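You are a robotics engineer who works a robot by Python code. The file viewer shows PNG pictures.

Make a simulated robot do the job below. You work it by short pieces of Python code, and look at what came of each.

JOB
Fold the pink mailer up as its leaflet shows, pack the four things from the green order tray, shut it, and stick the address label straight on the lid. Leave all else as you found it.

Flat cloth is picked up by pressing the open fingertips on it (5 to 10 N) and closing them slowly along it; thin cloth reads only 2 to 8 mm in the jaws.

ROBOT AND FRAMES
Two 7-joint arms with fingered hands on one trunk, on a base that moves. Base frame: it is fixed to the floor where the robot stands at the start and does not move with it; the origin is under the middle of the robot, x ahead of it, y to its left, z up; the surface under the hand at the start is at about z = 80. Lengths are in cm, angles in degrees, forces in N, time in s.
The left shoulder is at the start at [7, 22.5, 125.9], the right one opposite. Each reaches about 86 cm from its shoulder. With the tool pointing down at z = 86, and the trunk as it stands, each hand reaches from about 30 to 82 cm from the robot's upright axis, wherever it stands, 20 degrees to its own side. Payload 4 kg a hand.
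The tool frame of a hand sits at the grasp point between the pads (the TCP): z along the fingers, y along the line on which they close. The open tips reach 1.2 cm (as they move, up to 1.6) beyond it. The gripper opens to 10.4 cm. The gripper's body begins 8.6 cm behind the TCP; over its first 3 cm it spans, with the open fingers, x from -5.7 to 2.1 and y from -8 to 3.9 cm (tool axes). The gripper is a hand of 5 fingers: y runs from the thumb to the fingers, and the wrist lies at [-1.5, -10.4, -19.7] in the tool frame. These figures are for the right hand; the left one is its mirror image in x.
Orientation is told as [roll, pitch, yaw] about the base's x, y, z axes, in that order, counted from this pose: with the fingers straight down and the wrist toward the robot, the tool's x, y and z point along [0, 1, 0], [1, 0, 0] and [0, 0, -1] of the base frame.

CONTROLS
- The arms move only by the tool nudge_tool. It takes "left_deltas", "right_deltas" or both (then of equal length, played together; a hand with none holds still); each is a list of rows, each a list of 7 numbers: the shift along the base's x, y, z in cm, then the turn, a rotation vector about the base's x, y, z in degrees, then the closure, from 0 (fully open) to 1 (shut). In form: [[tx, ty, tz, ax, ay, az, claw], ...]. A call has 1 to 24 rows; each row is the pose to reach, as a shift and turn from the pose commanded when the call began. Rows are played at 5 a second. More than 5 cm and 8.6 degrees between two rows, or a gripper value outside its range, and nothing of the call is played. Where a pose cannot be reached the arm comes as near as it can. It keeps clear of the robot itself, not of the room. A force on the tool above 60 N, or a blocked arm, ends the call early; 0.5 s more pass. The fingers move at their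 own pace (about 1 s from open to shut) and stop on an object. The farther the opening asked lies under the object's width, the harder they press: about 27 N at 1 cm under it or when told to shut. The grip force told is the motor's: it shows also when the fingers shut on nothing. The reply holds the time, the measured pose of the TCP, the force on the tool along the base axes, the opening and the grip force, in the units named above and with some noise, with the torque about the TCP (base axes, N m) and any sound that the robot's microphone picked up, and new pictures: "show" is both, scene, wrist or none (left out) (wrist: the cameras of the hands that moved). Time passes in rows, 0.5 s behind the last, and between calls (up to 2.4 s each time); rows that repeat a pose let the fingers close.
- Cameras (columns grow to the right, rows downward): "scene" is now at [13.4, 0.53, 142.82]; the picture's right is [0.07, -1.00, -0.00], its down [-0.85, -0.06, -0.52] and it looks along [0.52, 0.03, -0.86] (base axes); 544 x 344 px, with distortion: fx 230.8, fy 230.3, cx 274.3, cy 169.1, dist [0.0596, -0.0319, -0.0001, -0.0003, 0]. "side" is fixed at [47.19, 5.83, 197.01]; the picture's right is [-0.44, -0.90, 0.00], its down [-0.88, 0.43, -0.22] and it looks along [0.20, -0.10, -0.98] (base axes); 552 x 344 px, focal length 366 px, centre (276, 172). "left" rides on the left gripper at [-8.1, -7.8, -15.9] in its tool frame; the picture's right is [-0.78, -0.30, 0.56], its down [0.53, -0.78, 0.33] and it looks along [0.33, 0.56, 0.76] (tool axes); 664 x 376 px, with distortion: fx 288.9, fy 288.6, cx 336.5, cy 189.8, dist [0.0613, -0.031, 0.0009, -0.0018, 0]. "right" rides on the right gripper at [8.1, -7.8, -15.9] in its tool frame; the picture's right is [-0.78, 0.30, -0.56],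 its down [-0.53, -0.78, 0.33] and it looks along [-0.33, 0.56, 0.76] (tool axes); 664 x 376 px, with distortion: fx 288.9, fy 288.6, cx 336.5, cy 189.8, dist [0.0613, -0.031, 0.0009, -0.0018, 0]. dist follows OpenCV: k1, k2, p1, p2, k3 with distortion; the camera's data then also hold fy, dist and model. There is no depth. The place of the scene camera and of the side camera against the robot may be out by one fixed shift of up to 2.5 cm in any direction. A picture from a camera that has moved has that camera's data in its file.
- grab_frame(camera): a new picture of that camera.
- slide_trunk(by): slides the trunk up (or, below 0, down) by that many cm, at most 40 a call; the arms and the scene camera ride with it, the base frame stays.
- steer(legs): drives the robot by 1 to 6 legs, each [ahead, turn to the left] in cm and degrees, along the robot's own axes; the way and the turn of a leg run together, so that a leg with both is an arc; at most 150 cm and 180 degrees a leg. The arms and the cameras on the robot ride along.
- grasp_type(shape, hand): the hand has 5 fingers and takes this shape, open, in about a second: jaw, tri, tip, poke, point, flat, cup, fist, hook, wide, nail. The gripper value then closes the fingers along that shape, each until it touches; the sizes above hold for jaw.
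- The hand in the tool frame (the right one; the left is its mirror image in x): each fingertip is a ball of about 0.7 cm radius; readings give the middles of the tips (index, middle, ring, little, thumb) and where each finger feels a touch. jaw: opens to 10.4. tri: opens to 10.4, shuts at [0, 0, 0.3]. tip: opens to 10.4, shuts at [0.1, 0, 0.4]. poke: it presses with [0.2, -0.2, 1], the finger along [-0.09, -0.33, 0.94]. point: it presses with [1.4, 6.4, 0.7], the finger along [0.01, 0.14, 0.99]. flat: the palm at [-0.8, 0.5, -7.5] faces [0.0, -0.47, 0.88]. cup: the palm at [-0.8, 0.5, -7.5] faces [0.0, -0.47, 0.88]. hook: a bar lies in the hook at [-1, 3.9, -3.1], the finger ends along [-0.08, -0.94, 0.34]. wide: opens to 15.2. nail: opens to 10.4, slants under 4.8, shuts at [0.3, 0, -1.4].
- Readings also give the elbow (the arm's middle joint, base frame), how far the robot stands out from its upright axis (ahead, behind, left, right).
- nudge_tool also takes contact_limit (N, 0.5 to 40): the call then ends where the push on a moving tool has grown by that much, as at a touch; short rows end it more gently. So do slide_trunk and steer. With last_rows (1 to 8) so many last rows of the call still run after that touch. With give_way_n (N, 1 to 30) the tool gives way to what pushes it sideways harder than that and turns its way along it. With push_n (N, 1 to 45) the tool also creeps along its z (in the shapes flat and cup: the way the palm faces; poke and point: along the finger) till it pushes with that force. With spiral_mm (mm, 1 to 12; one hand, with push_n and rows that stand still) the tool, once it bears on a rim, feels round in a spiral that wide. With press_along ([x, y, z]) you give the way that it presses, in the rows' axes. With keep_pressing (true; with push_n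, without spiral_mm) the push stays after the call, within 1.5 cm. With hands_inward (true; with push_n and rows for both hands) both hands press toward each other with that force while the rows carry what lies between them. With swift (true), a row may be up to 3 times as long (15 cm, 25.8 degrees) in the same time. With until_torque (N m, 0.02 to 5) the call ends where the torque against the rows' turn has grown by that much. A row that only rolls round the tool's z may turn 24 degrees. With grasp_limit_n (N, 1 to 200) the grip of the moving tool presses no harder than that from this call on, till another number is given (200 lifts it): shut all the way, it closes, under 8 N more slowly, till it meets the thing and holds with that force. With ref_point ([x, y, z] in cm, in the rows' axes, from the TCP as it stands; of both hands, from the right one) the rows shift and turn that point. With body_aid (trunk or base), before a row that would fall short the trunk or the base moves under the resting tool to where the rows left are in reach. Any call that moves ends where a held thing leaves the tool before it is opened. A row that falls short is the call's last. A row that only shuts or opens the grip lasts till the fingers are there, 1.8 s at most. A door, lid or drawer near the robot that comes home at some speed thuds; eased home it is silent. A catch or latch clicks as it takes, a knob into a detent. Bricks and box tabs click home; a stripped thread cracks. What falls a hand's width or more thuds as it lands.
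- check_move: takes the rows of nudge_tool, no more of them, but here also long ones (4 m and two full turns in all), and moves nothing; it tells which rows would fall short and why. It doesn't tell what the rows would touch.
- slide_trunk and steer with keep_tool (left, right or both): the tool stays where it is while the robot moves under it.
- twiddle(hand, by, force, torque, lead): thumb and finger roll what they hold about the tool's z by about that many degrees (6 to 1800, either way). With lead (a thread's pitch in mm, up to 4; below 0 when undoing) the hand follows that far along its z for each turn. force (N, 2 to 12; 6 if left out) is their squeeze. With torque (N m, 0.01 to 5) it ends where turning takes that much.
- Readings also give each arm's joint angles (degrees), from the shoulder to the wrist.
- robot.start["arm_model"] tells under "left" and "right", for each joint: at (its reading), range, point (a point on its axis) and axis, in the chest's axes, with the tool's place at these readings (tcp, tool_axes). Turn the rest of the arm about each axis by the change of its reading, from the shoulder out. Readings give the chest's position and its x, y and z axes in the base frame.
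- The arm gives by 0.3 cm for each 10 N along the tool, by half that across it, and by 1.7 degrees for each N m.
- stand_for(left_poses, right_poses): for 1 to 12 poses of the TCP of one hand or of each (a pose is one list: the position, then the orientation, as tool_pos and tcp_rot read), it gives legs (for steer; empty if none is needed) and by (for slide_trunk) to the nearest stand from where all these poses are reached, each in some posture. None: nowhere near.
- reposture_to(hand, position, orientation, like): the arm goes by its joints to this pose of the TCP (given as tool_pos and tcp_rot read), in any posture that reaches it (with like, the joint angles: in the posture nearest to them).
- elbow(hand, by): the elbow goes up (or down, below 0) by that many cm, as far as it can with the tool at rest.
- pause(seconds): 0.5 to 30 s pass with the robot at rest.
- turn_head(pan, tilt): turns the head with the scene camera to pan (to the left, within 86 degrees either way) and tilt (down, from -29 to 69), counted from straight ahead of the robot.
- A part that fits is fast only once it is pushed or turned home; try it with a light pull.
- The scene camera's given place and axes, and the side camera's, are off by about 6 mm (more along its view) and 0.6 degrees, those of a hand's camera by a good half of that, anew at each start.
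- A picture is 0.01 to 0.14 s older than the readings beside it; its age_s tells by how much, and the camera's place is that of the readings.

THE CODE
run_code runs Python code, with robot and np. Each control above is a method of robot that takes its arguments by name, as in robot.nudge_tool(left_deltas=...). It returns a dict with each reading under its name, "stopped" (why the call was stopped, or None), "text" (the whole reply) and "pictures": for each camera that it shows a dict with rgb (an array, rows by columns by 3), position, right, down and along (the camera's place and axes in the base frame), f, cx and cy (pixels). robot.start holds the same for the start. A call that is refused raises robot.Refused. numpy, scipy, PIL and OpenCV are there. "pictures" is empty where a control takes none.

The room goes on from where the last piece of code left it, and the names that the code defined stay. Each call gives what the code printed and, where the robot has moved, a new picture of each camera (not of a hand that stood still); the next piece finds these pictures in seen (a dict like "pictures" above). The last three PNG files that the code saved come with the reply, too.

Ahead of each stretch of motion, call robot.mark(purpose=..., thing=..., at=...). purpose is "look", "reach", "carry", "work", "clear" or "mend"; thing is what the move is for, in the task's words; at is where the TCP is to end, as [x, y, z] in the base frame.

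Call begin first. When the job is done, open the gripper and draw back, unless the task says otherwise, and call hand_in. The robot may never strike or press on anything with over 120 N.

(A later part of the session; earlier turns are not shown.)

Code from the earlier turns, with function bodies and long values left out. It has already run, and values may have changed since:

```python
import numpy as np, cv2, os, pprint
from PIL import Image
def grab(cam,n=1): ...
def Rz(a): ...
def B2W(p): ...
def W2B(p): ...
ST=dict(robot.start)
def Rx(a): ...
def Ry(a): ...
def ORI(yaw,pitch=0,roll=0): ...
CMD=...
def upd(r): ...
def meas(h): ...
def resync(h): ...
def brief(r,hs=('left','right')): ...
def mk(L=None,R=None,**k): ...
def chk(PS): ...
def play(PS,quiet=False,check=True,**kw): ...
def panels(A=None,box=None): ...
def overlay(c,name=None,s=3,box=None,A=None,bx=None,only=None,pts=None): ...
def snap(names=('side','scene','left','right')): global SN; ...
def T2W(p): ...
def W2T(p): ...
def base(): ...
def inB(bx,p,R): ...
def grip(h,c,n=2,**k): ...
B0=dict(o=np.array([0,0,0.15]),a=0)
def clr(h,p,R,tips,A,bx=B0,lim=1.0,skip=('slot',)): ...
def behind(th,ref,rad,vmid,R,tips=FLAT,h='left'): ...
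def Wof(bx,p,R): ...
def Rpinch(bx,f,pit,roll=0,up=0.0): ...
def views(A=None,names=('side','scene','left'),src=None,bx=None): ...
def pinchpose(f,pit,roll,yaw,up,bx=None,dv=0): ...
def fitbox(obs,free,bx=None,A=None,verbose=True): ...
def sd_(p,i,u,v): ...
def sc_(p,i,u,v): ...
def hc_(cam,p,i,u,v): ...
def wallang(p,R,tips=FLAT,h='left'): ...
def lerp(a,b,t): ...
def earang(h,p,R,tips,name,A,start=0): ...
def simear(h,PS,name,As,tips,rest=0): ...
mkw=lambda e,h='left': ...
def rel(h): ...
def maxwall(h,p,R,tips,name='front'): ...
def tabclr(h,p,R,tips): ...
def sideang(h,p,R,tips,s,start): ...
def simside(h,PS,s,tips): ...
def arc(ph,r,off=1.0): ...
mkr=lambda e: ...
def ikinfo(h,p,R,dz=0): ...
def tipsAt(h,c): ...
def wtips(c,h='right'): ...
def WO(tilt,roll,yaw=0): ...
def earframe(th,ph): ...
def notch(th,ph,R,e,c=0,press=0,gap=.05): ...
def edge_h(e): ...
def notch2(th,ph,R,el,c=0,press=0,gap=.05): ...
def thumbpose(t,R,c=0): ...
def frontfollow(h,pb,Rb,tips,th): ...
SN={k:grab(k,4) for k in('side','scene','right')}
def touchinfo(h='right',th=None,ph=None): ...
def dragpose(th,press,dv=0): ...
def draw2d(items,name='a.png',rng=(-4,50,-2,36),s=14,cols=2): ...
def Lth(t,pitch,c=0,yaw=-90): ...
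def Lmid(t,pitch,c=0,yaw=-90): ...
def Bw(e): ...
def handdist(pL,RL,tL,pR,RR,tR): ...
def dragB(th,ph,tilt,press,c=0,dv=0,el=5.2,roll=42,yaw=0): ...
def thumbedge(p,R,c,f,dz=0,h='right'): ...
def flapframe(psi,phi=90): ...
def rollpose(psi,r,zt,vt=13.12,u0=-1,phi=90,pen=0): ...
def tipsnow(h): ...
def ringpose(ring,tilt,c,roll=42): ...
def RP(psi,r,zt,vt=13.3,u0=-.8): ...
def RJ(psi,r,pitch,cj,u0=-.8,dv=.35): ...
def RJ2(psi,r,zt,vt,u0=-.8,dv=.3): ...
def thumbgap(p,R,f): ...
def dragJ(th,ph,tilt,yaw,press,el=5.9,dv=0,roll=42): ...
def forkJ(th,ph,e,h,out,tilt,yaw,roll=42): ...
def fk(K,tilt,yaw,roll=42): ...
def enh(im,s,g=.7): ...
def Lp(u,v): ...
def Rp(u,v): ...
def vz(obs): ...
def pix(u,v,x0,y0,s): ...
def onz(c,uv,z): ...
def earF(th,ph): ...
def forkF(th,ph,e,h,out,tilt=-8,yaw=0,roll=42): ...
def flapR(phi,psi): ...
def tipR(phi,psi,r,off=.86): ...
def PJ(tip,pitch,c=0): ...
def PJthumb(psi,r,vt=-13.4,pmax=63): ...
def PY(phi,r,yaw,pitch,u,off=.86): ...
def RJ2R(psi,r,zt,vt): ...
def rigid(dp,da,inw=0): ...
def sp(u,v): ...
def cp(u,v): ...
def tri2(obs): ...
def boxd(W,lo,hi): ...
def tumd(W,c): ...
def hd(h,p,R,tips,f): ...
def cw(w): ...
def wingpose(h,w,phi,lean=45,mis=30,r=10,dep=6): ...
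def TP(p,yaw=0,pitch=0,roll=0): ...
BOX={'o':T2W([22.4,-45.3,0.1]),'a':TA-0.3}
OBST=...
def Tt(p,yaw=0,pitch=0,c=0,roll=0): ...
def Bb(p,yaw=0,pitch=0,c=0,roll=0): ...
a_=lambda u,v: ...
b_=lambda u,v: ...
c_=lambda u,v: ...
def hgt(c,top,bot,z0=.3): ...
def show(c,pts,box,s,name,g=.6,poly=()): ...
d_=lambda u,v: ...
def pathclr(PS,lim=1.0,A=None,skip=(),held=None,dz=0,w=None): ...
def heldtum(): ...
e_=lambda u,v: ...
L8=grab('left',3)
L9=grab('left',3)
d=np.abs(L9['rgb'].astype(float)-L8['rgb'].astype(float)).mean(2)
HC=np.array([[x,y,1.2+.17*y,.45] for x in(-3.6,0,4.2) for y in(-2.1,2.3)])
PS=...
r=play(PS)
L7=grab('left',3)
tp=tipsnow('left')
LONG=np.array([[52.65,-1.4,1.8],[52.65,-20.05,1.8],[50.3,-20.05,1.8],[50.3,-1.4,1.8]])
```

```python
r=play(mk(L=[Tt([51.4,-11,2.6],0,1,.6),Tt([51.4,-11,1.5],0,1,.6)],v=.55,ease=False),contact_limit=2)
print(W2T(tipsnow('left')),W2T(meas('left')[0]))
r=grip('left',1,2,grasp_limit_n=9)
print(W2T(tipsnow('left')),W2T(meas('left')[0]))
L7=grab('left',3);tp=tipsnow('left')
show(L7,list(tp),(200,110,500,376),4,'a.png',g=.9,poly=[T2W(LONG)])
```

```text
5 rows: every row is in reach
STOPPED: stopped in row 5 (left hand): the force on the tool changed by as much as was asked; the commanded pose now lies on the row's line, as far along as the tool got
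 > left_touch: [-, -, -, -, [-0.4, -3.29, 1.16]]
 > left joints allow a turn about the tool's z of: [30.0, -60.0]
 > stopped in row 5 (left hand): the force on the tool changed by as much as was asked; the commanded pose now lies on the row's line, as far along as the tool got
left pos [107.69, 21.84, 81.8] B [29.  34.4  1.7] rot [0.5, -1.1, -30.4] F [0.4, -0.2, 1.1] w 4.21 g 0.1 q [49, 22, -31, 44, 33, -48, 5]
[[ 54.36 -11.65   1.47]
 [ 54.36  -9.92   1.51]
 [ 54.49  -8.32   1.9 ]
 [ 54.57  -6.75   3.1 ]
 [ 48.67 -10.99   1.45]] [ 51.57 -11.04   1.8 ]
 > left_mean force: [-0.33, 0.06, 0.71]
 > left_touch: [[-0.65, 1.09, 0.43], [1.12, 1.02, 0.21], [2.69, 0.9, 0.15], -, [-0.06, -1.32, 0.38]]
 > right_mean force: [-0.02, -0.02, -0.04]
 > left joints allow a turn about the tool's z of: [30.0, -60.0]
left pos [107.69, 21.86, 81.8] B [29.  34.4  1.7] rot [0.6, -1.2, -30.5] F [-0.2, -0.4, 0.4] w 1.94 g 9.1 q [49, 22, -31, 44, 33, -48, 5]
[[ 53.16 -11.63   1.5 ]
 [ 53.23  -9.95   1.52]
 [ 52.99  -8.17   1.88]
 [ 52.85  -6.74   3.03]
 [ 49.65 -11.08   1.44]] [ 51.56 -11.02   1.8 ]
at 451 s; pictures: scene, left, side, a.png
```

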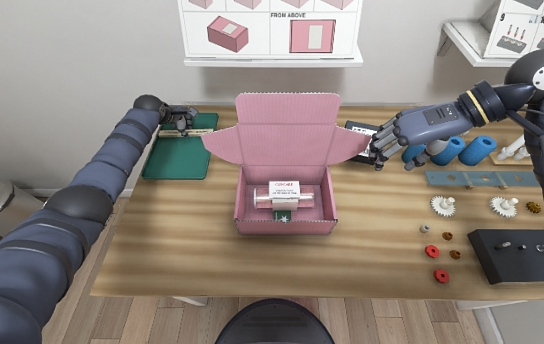

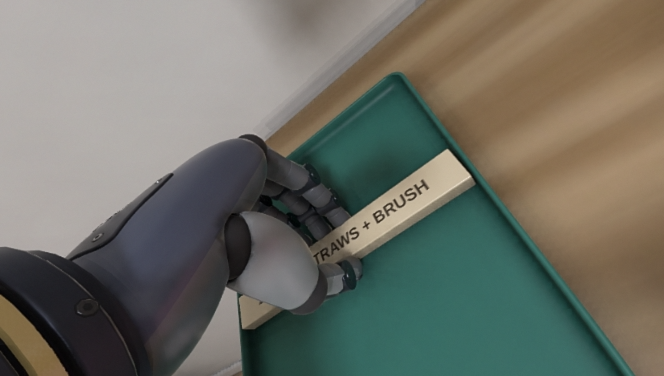

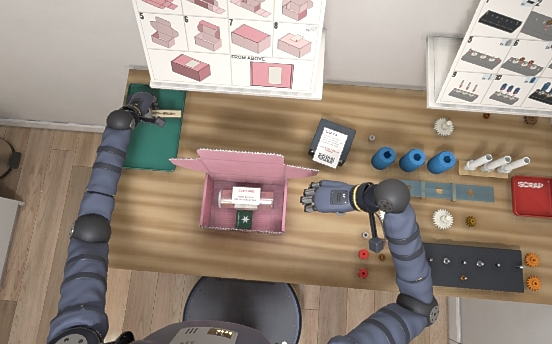

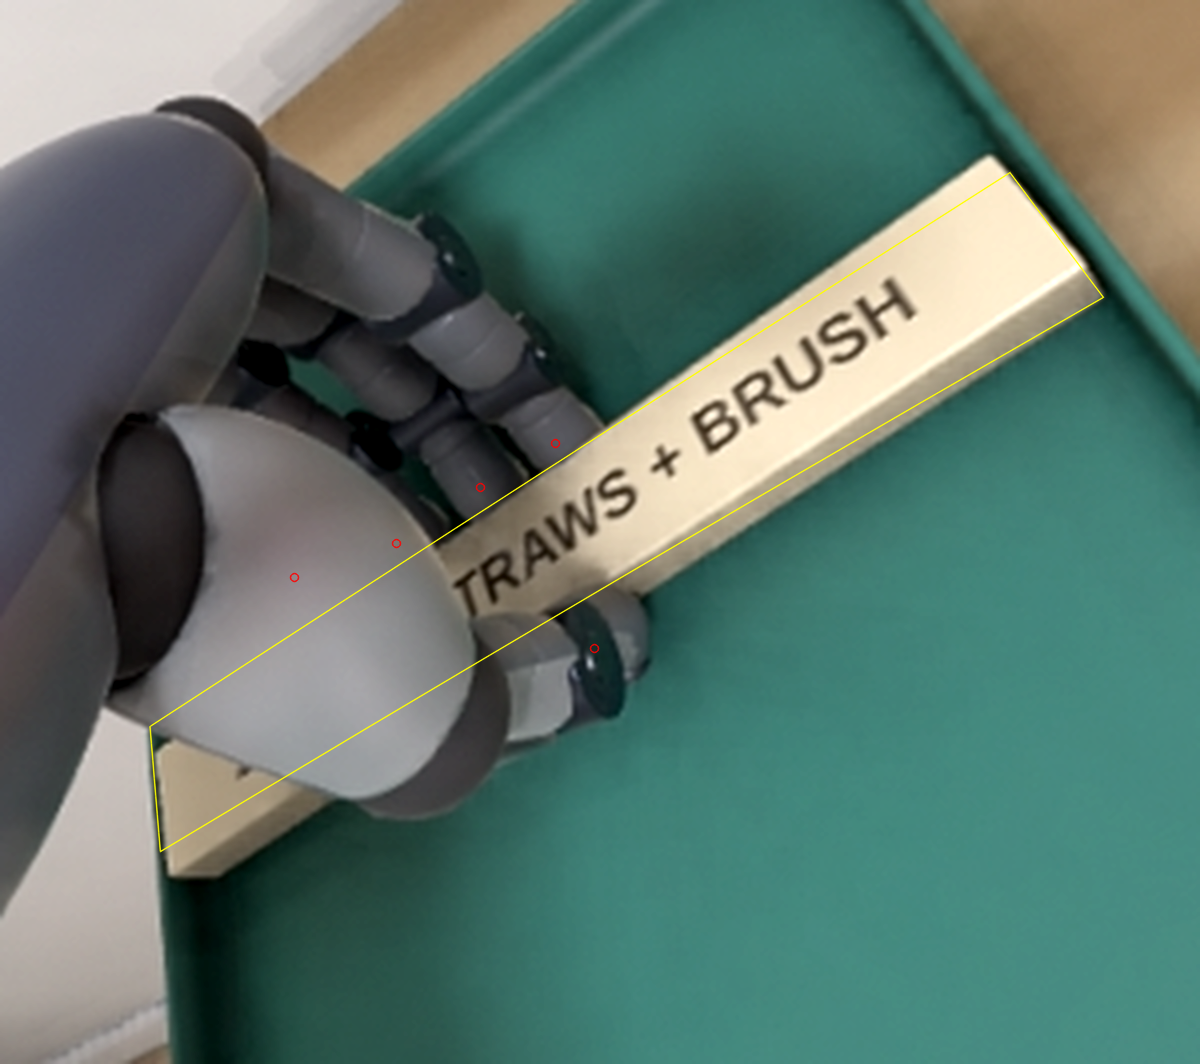

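```python
HL=np.array([[x,y-.05*x,.45,.7] for x in np.linspace(-8.4,9,8) for y in(-.6,.4)])
del OBST['long']
OBST['cardB']=lambda T:boxd(W2B(T2W(T)),[-.5,-4.2,6],[4.8,4.3,6.9])
robot.mark(purpose='carry',thing='box of steel straws',at=B2W([1.7,-.3,8.1]).round(1).tolist())
r=play(mk(L=[Tt([51.5,-11,3],0,1,1),Tt([50.8,-11,5.2],0,1,1)],v=1.3,ease=False))
L7=grab('left',2);show(L7,[],(200,110,500,376),4,'a.png',g=.9)
PS=mk(L=[Tt([43,-11,8.5],0,1,1),Tt([30,-11.7,12],-3,1,1),Tt([22.6,-18,13.6],-7,1,1),Bb([-0.3,14,14],-6,1,1),Bb([0.3,3.5,13.6],-4,2,1),Bb([1.3,-0.3,12],-3,2,1),Bb([1.6,-0.3,9.2],-3,2,1)],v=3.4)
pathclr(PS,1.6,held=HL,w=2);chk(PS)
```

```text
3 rows: every row is in reach
 > left_touch: [[-0.64, 1.1, 0.38], [1.13, 1.0, 0.35], [2.73, 0.94, 0.07], -, [-0.14, -1.26, 0.27]]
 > left joints allow a turn about the tool's z of: [40.0, -70.0]
left pos [106.85, 22.28, 85.02] B [28.  34.4  4.9] rot [-0.2, -1.2, -30.1] F [-0.1, -0.6, -0.6] w 1.9 g 8.8 q [48, 25, -30, 54, 33, -55, 8]
left 20 {'lid': (1.2, 'middle', 19), 'cardB': (1.1, 'held', 19)}
20 rows: every row is in reach
at 452 s; pictures: scene, left, side, a.png
```

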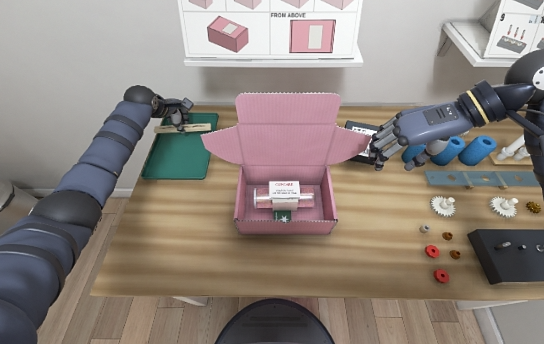

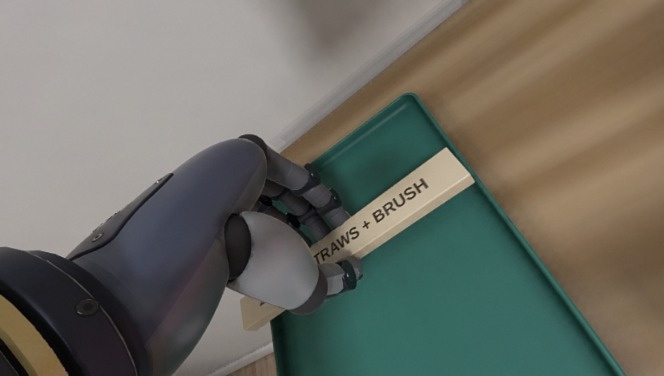

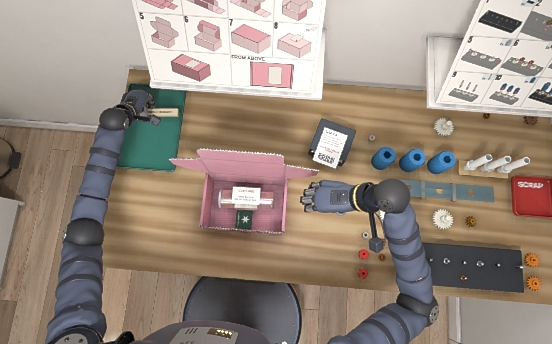

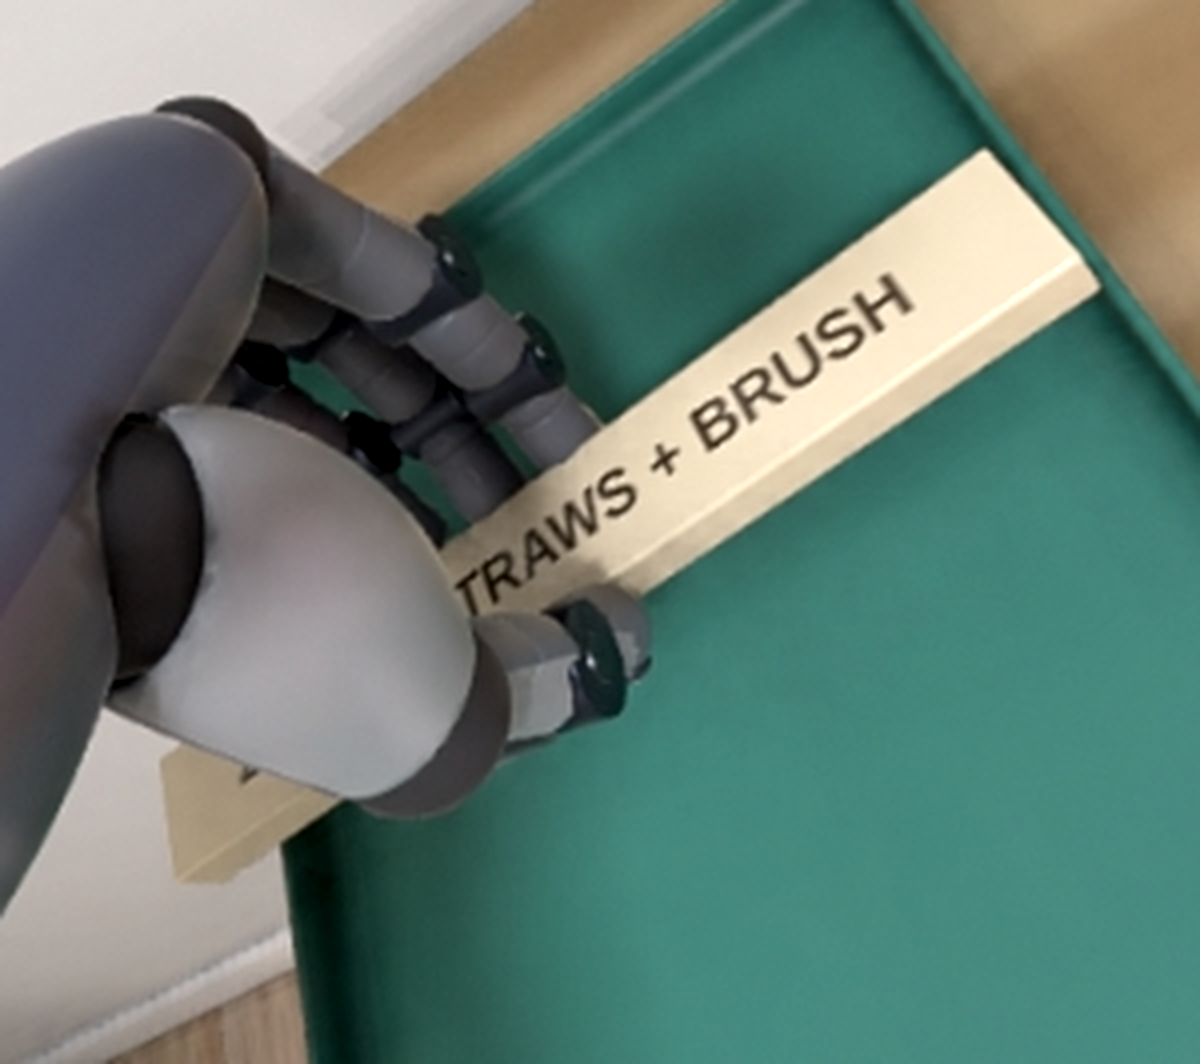

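```python
r=play(PS)
snap();views(names=('side','left','right'))
```

```text
20 rows: every row is in reach
 > left_touch: [[-0.52, 1.07, 0.38], [1.01, 1.14, 0.47], [2.75, 0.99, 0.55], -, [-0.01, -1.33, 0.28]]
 > left joints allow a turn about the tool's z of: [240.0, -30.0]
left pos [66.2, 6.19, 89.11] B [ 1.3 -0.2  9. ] rot [-0.3, -2.0, -33.7] F [0.2, -0.4, 0.3] w 1.83 g 8.3 q [28, 8, -57, 112, -4, -98, 54]
at 456 s; pictures: scene, left, side, a.png, b.png, c.png
```

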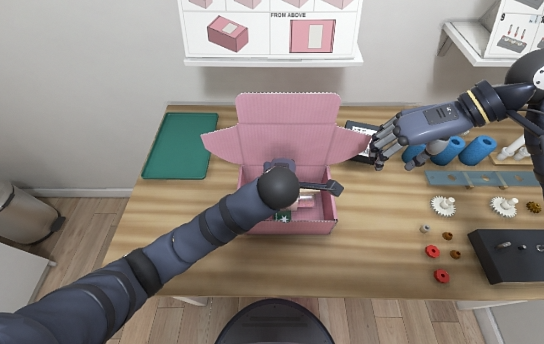

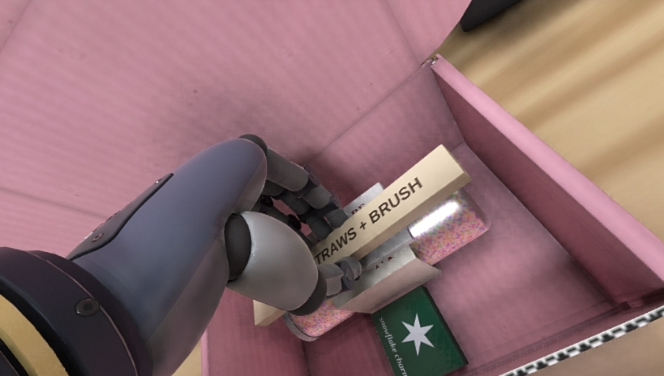

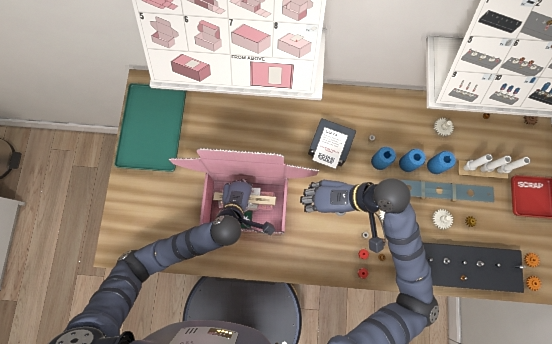

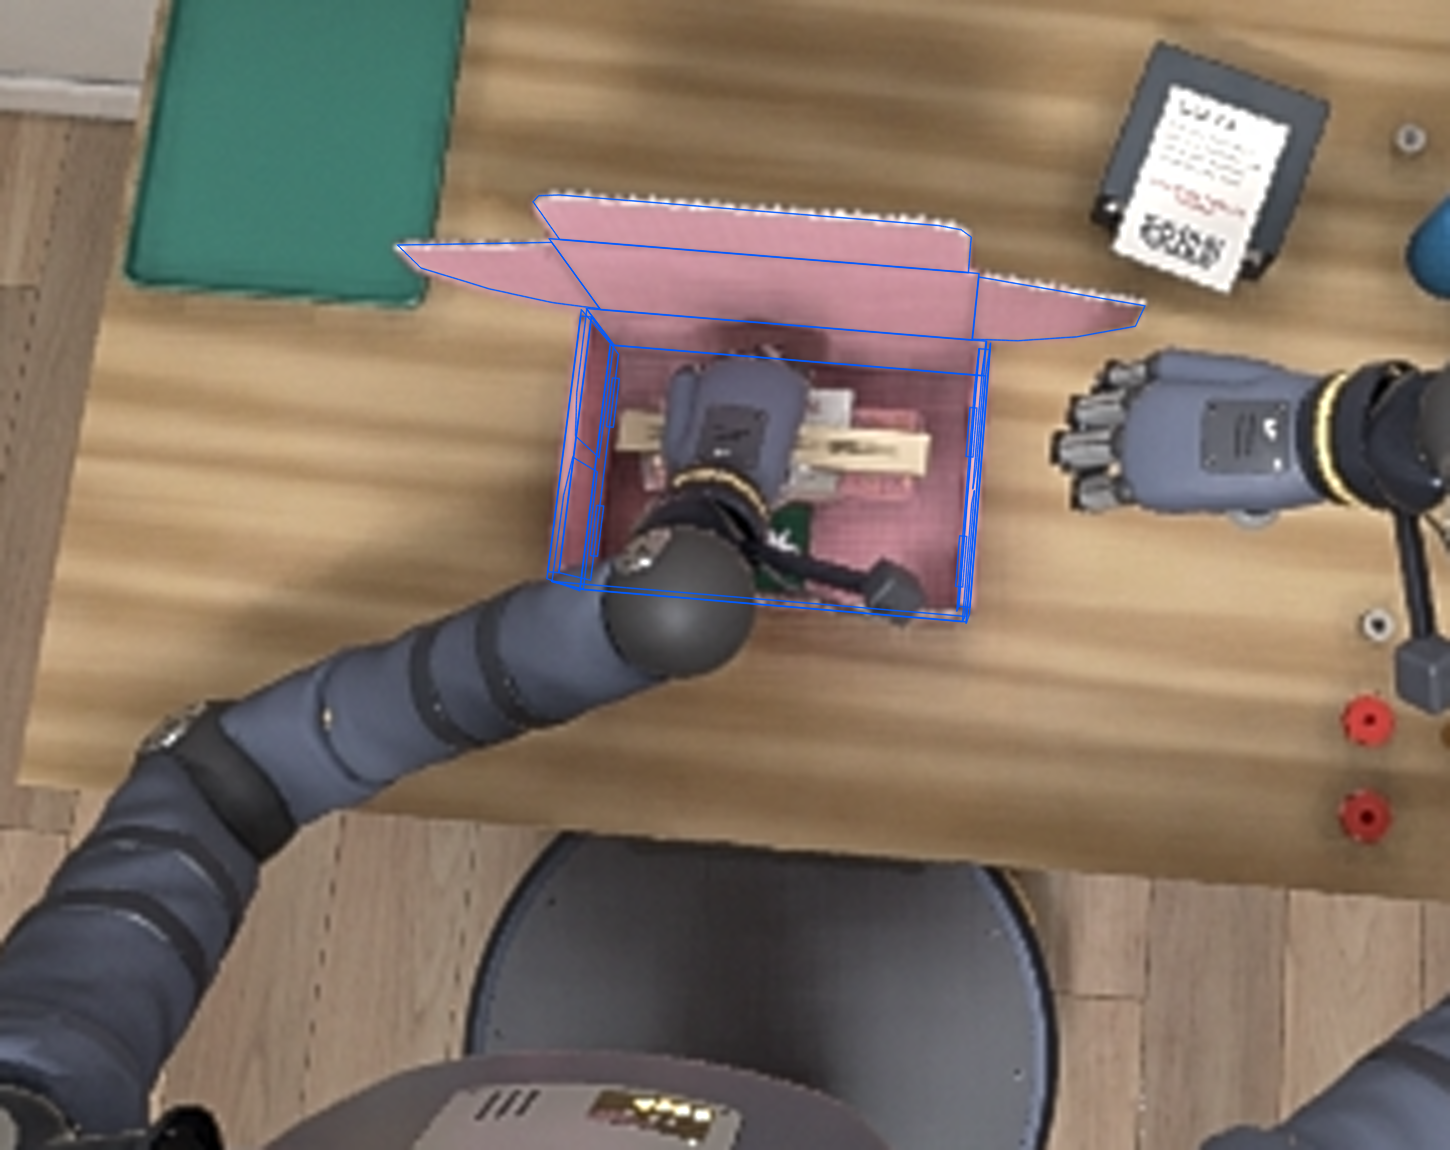

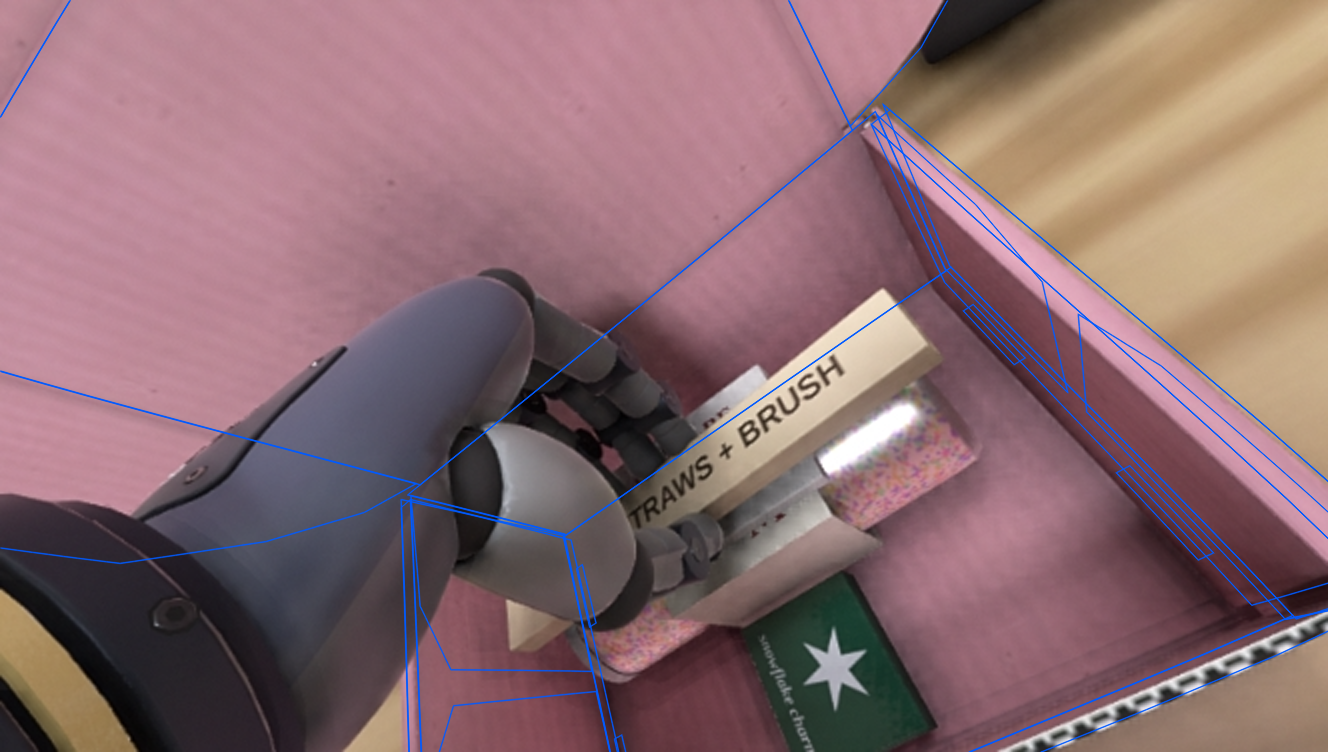

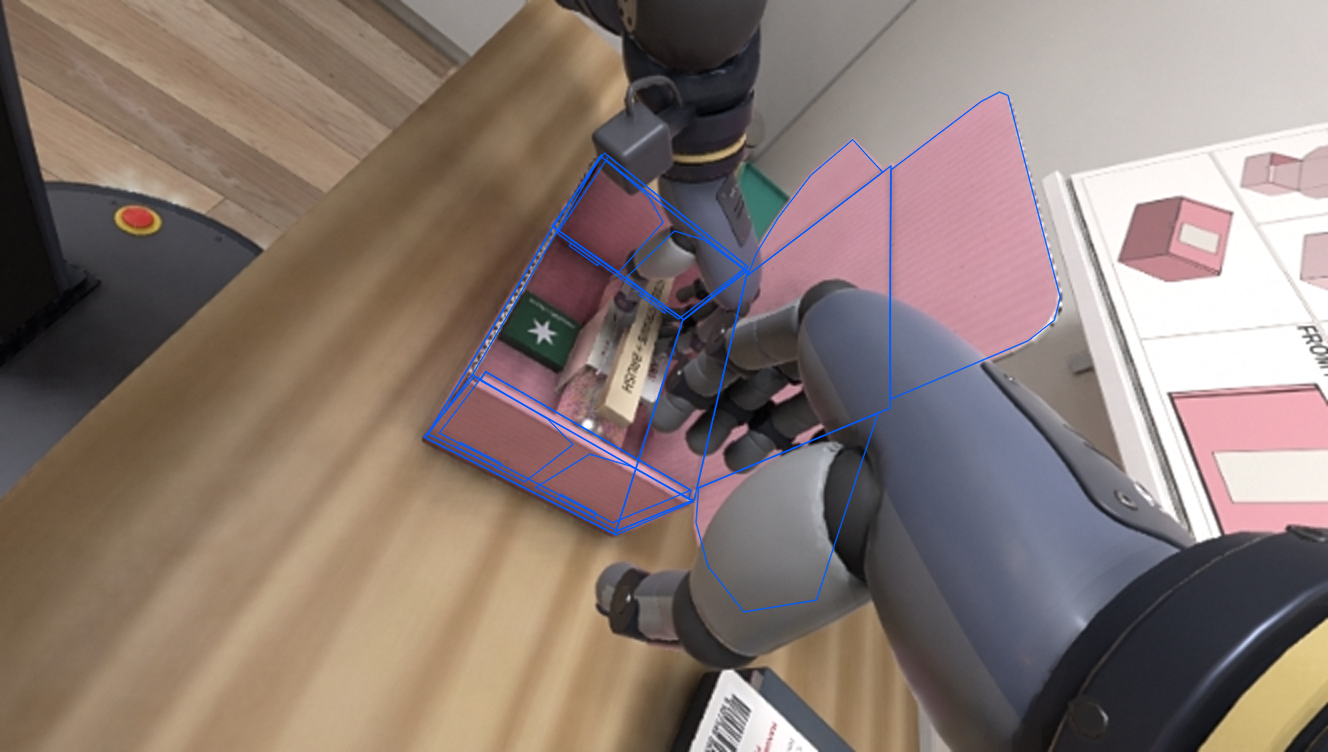

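```python
r=play(mk(L=[Bb([2.1,-0.25,8.6],-3,2,1),Bb([2.15,-0.25,7.8],-3,2,1)],v=.55,ease=False),contact_limit=2)
robot.mark(purpose='clear',thing='box of steel straws',at=np.round(CMD['left'][0],1).tolist())
r=grip('left',.68,1,grasp_limit_n=200)
snap();views(names=('left','right'))
```

```text
3 rows: every row is in reach
STOPPED: stopped in row 3 (left hand): the force on the tool changed by as much as was asked; the commanded pose now lies on the row's line, as far along as the tool got
 > left_touch: [[-0.55, 1.17, 0.39], [1.09, 1.01, 0.2], -, -, [-0.1, -1.31, 0.26]]
 > left joints allow a turn about the tool's z of: [240.0, -30.0]
 > stopped in row 3 (left hand): the force on the tool changed by as much as was asked; the commanded pose now lies on the row's line, as far along as the tool got
left pos [66.74, 6.01, 88.68] B [ 1.9 -0.1  8.6] rot [-0.3, -2.0, -33.7] F [-0.5, -0.1, 0.1] w 1.94 g 9.3 q [28, 8, -57, 111, -4, -97, 54]
 > left_mean force: [0.05, -0.04, -0.02]
 > right_mean force: [-0.28, -0.05, -0.03]
 > left joints allow a turn about the tool's z of: [240.0, -30.0]
left pos [66.95, 5.9, 88.78] B [ 2.1 -0.1  8.7] rot [-0.3, -2.1, -33.6] F [-0.3, 0.4, 0.2] w 3.26 g 0.0 q [28, 8, -57, 111, -4, -97, 54]
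at 459 s; pictures: scene, left, side, a.png, b.png
```

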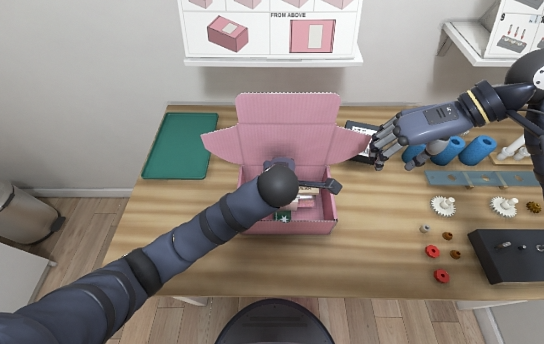

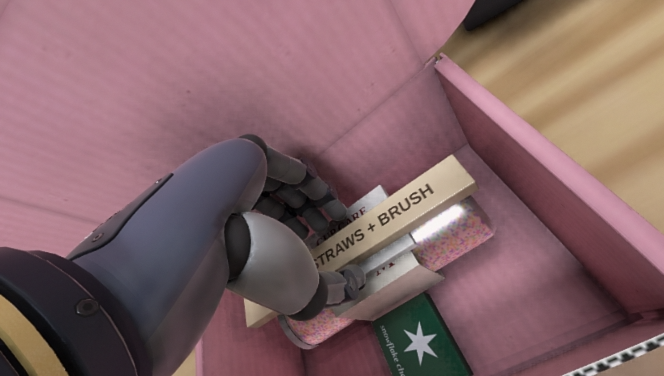

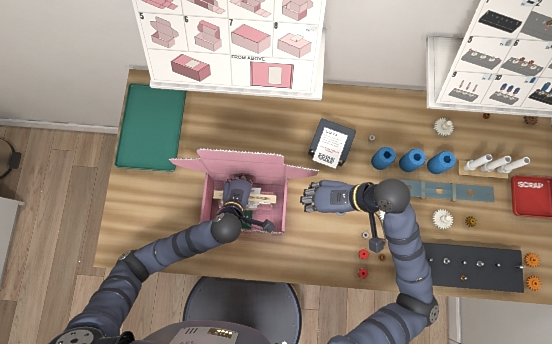

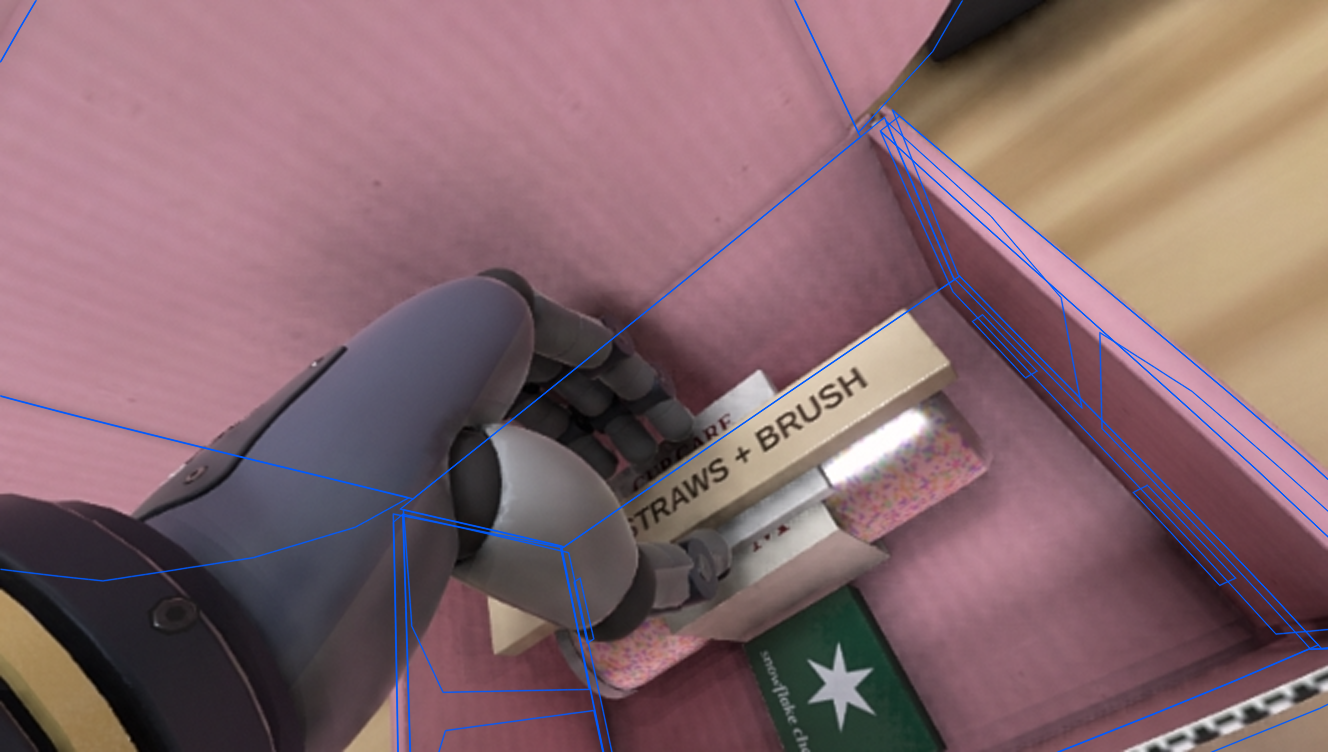

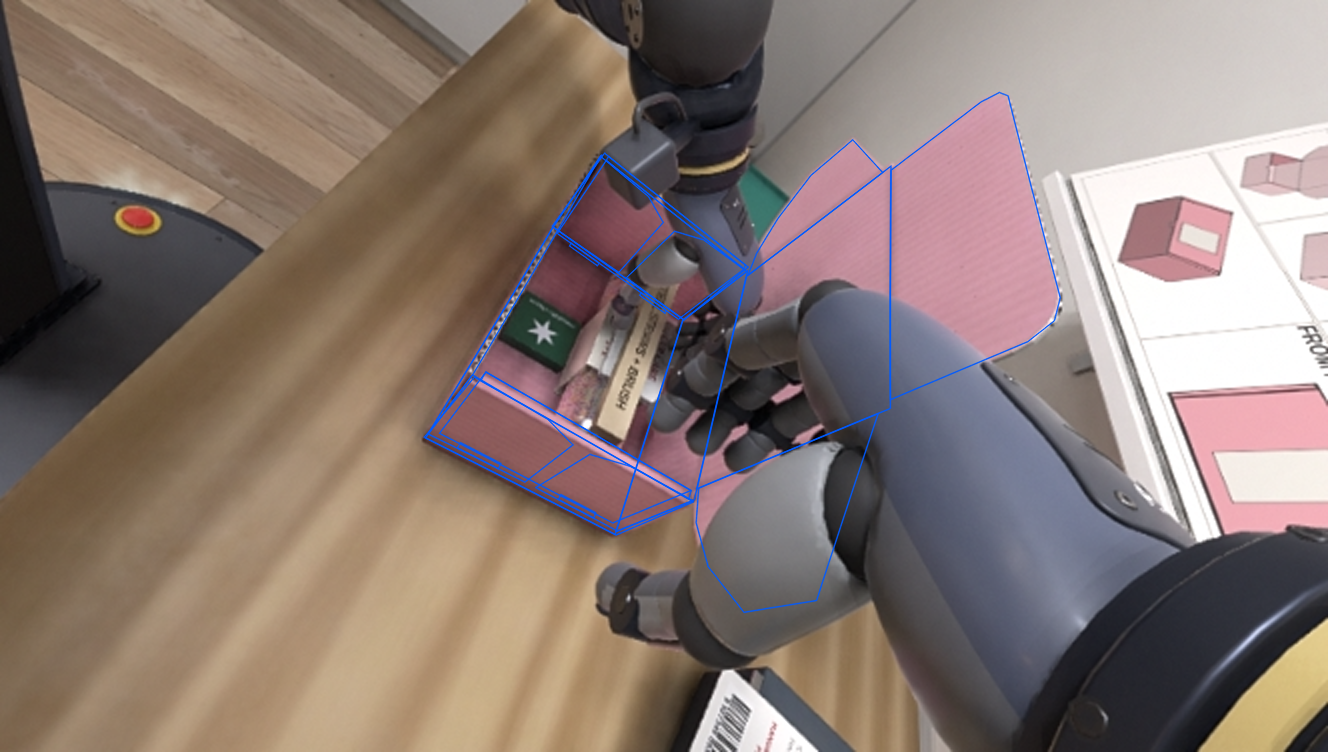

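```python
for k in('green','tumB','cardB'): OBST.pop(k,None)
OBST['goods']=lambda T:boxd(W2B(T2W(T)),[-1.2,-9.4,0],[4.8,9.4,8.6])
Pn=panels({},B0);HU,HZ=Pn['lid'][0][[0,2]];CU,CZ=Pn['lid'][2][[0,2]];print(HU,HZ,CU,CZ,Pn['tuck'][4],B0)
PH0=-1.3
def tuckpose(t,pitch,a=1.7,v=2,c=1):
    th=np.radians(t+PH0);return np.array([CU-a*np.sin(th),v,CZ+a*np.cos(th)]),ORI(0,pitch),c
for t,pit,a,c in((0,15,9.8,.55),(0,8,5,.55),(0,8,1.7,.55),(0,8,1.7,1),(0,14,1.7,1),(35,50,1.7,1),(75,90,1.7,1),(45,55,1.7,.55),(45,55,9.5,.55)):
    p,R,c=tuckpose(t,pit,a,c=c);print(t,pit,a,clr('left',p,R,tipsAt('left',c),{'tuck':t},lim=1.5),[ikinfo('left',*inB(BOX,p,R),dz) for dz in(0,10)])
def wingpose(h,w,phi,lean=40,mis=10,r=9.5,dep=6,back=0):
    s=1 if h=='left' else -1
    Rw=Rz(mis)@Rx(-lean)@ORI(180,0)
    p=np.array([0,dep,r])-back*Rw[:,2];p=Rz(w)@p+[0,11.15,0];R=Rz(w)@Rw
    p=Ry(-phi-PH0)@p+[HU,0,HZ];R=Ry(-phi-PH0)@R
    if s<0:
        M=np.diag([1,-1,1]);p=M@p;R=M@R@np.diag([-1,1,1])
    return p,R
for lean,mis in((30,12),(42,12)):
  print('lean',lean,mis)
  for w,phi,c,bk in((0,0,.6,5),(0,0,.6,0),(50,0,1,0),(97,0,1,0),(95,20,1,0),(95,42,1,0),(90,42,.6,0),(90,42,.6,5)):
    p,R=wingpose('left',w,phi,lean,mis,back=bk);print(' ',w,phi,bk,p.round(1),clr('left',p,R,tipsAt('left',c),{'tuck':45,'wL':w,'wR':w,'lid':phi},lim=1.5),ikinfo('left',*inB(BOX,p,R),10),ikinfo('right',*inB(BOX,*wingpose('right',w,phi,lean,mis,back=bk)),10))
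```

```text
8.125738969049175 10.19743896276085 8.47172080603409 25.443513754932 [ 8.65  9.   33.49] {'o': array([0.  , 0.  , 0.15]), 'a': 0}
0 15 9.8 {} [([89, 18, -74, 114, 42, -104, 82], 11), ([86, 20, -90, 116, 34, -94, 93], 20)]
0 8 5 {} [([88, 19, -79, 111, 47, -98, 84], 16), ([76, 20, -84, 111, 32, -94, 86], 21)]
0 8 1.7 {'tuck': (-0.2, 'palm')} [([87, 20, -84, 112, 44, -95, 88], 20), ([65, 19, -79, 110, 23, -95, 80], 20)]
0 8 1.7 {'lid': (0.4, 'middle'), 'tuck': (-0.8, 'thumb')} [([87, 20, -84, 112, 44, -95, 88], 20), ([65, 19, -79, 110, 23, -95, 80], 20)]
0 14 1.7 {'lid': (0.4, 'index'), 'tuck': (-0.9, 'thumb')} [([89, 20, -89, 116, 39, -95, 92], 20), ([26, -2, -42, 113, -18, -94, 37], 21)]
35 50 1.7 {'lid': (0.4, 'index'), 'tuck': (-0.8, 'thumb')} [([12, -2, -47, 124, -50, -66, 39], 19), ([-1, -1, -42, 114, -63, -48, 53], 21)]
75 90 1.7 {'lid': (0.4, 'index'), 'tuck': (-0.8, 'thumb')} [([0, 0, -42, 103, -131, -44, 112], 23), ([0, 0, -41, 85, -142, -57, 129], 22)]
45 55 1.7 {'tuck': (-0.2, 'palm')} [([9, -1, -47, 123, -57, -60, 44], 20), ([-1, 1, -44, 112, -72, -47, 64], 24)]
45 55 9.5 {} [([5, -8, -51, 134, -59, -66, 30], 9), ([-3, 2, -51, 125, -70, -56, 53], 18)]
lean 30 12
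  0 0 5 [ 7.9 19.6 24. ] {} ([78, 37, -90, 67, 129, -94, -151], 20) ([76, 43, -88, 66, 127, -98, -155], 17)
  0 0 0 [ 8.3 17.2 19.7] {'wL': (1.0, 'little')} ([68, 32, -79, 62, 119, -95, -151], 20) ([69, 38, -81, 62, 121, -97, -155], 16)
  50 0 0 [ 3.7 15.  19.8] {'wL': (-0.8, 'index')} ([19, 22, -13, 105, 69, -94, -97], 21) ([17, 27, -8, 105, 74, -95, -101], 20)
  97 0 0 [ 2.4 10.4 19.8] {'tuck': (0.2, 'little'), 'wL': (-0.8, 'index')} ([3, 0, -15, 124, 17, -85, -61], 19) ([1, 1, -6, 127, 23, -87, -67], 17)
  95 20 0 [-0.6 10.6 17.3] {'tuck': (0.3, 'palm'), 'wL': (-0.8, 'index')} ([-17, 6, -18, 128, 15, -50, -73], 15) ([-21, 2, -5, 130, 28, -54, -87], 13)
  95 42 0 [-2.6 10.6 13.5] {'tuck': (0.3, 'palm'), 'wL': (-0.8, 'index')} ([-28, 12, -22, 116, 31, -6, -100], 28) ([-33, 6, -8, 117, 79, -18, -149], 22)
  90 42 0 [-2.6 11.1 13.5] {'tuck': (0.3, 'palm'), 'wL': (1.0, 'little')} ([-29, 10, -17, 117, 57, -13, -130], 27) ([-32, 3, -3, 118, 77, -27, -151], 21)
  90 42 5 [-7.3 10.6 15.2] {'tuck': (-0.1, 'little')} ([-35, 18, -24, 123, 20, -6, -92], 20) ([-41, 10, -8, 125, 80, -18, -152], 19)
lean 42 12
  0 0 5 [ 7.7 20.4 23.4] {} ([62, 39, -66, 66, 121, -99, -157], 15) ([61, 43, -63, 64, 120, -104, -161], 10)
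  0 0 0 [ 8.3 17.2 19.7] {'wL': (1.0, 'thumb')} ([55, 32, -57, 61, 111, -101, -157], 14) ([56, 37, -58, 60, 114, -103, -161], 10)
  50 0 0 [ 3.7 15.  19.8] {'wL': (-0.8, 'index')} ([10, 14, -2, 110, 65, -93, -111], 22) ([9, 19, 3, 108, 71, -94, -114], 20)
  97 0 0 [ 2.4 10.4 19.8] {'wL': (-0.8, 'index')} ([-4, 3, -20, 127, 10, -71, -64], 16) ([-7, 1, -8, 130, 17, -73, -74], 14)
  95 20 0 [-0.6 10.6 17.3] {'wL': (-0.8, 'index')} ([-22, 9, -22, 126, 6, -33, -73], 17) ([-26, 5, -9, 128, 26, -35, -93], 15)
  95 42 0 [-2.6 10.6 13.5] {'front': (1.5, 'thumb'), 'wL': (-0.8, 'index'), 'sL': (1.4, 'thumb'), 'tL': (1.4, 'thumb'), 'iL': (1.4, 'thumb')} ([-23, 19, -32, 108, -133, -16, 61], 30) ([-32, 8, -12, 110, 141, -17, 142], 22)
  90 42 0 [-2.6 11.1 13.5] {'wL': (1.0, 'thumb'), 'sL': (1.4, 'thumb'), 'tL': (1.5, 'thumb')} ([-29, 9, -18, 109, 137, -13, 141], 26) ([-32, 12, -12, 111, 134, -17, 149], 22)
  90 42 5 [-7.5 10.5 14.2] {} ([-30, 24, -34, 114, -135, -17, 58], 29) ([-41, 9, -10, 115, 134, -21, 144], 25)
at 459 s; pictures: none, as the robot has not moved
```

```python
robot.mark(purpose='reach',thing='tuck flap of the mailer',at=B2W(tuckpose(0,8)[0]).round(1).tolist())
r=upd(robot.slide_trunk(by=10));resync('left');resync('right');brief(r)
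PS=mk(L=[Bb([1.2,0.8,26],-1,6,.62),Bb([2.2,1.6,33.5],0,11,.55),Bb([5.6,2,36.6],0,12,.55),Bb([8.5,2,35.2],0,10,.55),*Bw([tuckpose(0,8,6,c=.55)])],v=3.4)
pathclr(PS,1.5);chk(PS)
```

```text
left pos [66.95, 5.93, 98.59] B [ 2.1 -0.1 18.5] rot [-0.3, -1.9, -33.7] F [-0.2, 0.0, 0.0] w 3.26 g 0.0 q [28, 8, -57, 111, -4, -96, 54]
right pos [52.58, -10.01, 114.8] B [ -2.1 -21.1  34.7] rot [0.2, -5.0, 57.9] F [0.5, -0.4, 0.5] w 4.36 g 0.0 q [31, 49, -10, 114, 99, -98, -44]
left 10 {'lid': (0.9, 'middle', 0), 'tuck': (1.4, 'middle', 1)}
10 rows: every row is in reach
at 460 s; pictures: scene, right, left, side
```

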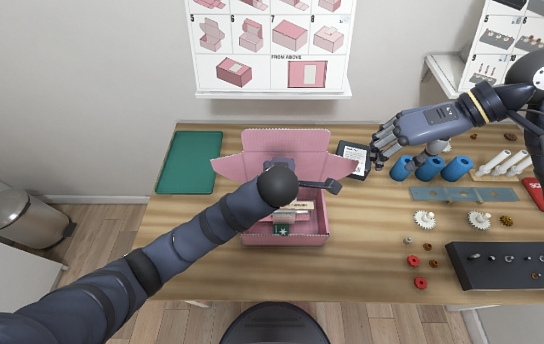

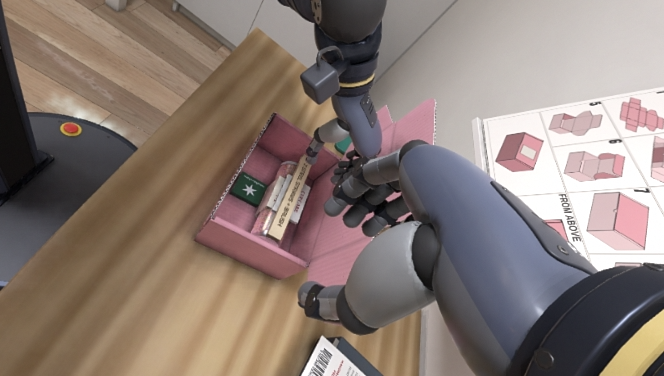

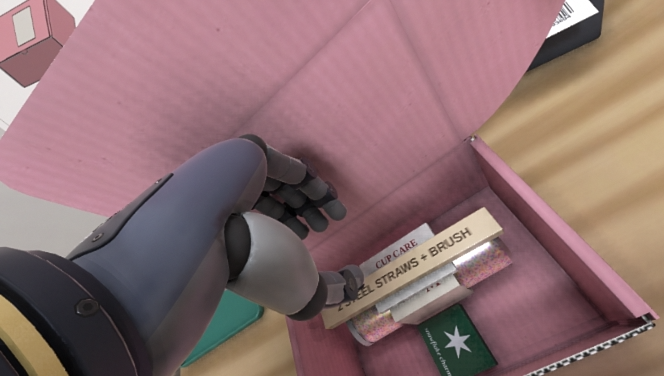

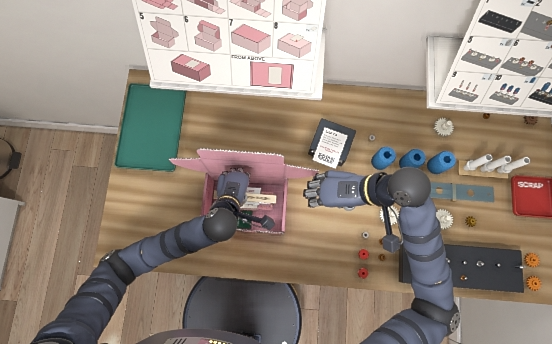

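```python
PS=mk(L=[Bb([1.0,0.8,26],-1,6,.62),Bb([1.7,1.6,33.8],0,11,.55),Bb([5.3,2,37.2],0,12,.55),Bb([8.5,2,35.6],0,9,.55),*Bw([tuckpose(0,6,6,c=.55)])],v=3.0)
pathclr(PS,1.8)
r=play(PS)
snap();views(names=('side','left','right'))
```

```text
left 11 {'lid': (0.9, 'middle', 0), 'tuck': (1.5, 'middle', 1)}
11 rows: every row is in reach
 > left joints allow a turn about the tool's z of: [230.0, -20.0]
left pos [73.53, 4.24, 111.59] B [ 8.6  1.8 31.5] rot [0.1, -6.3, -30.5] F [-0.4, -0.1, -0.4] w 4.52 g 0.1 q [39, -1, -42, 111, -4, -108, 41]
at 463 s; pictures: scene, left, side, a.png, b.png, c.png
```

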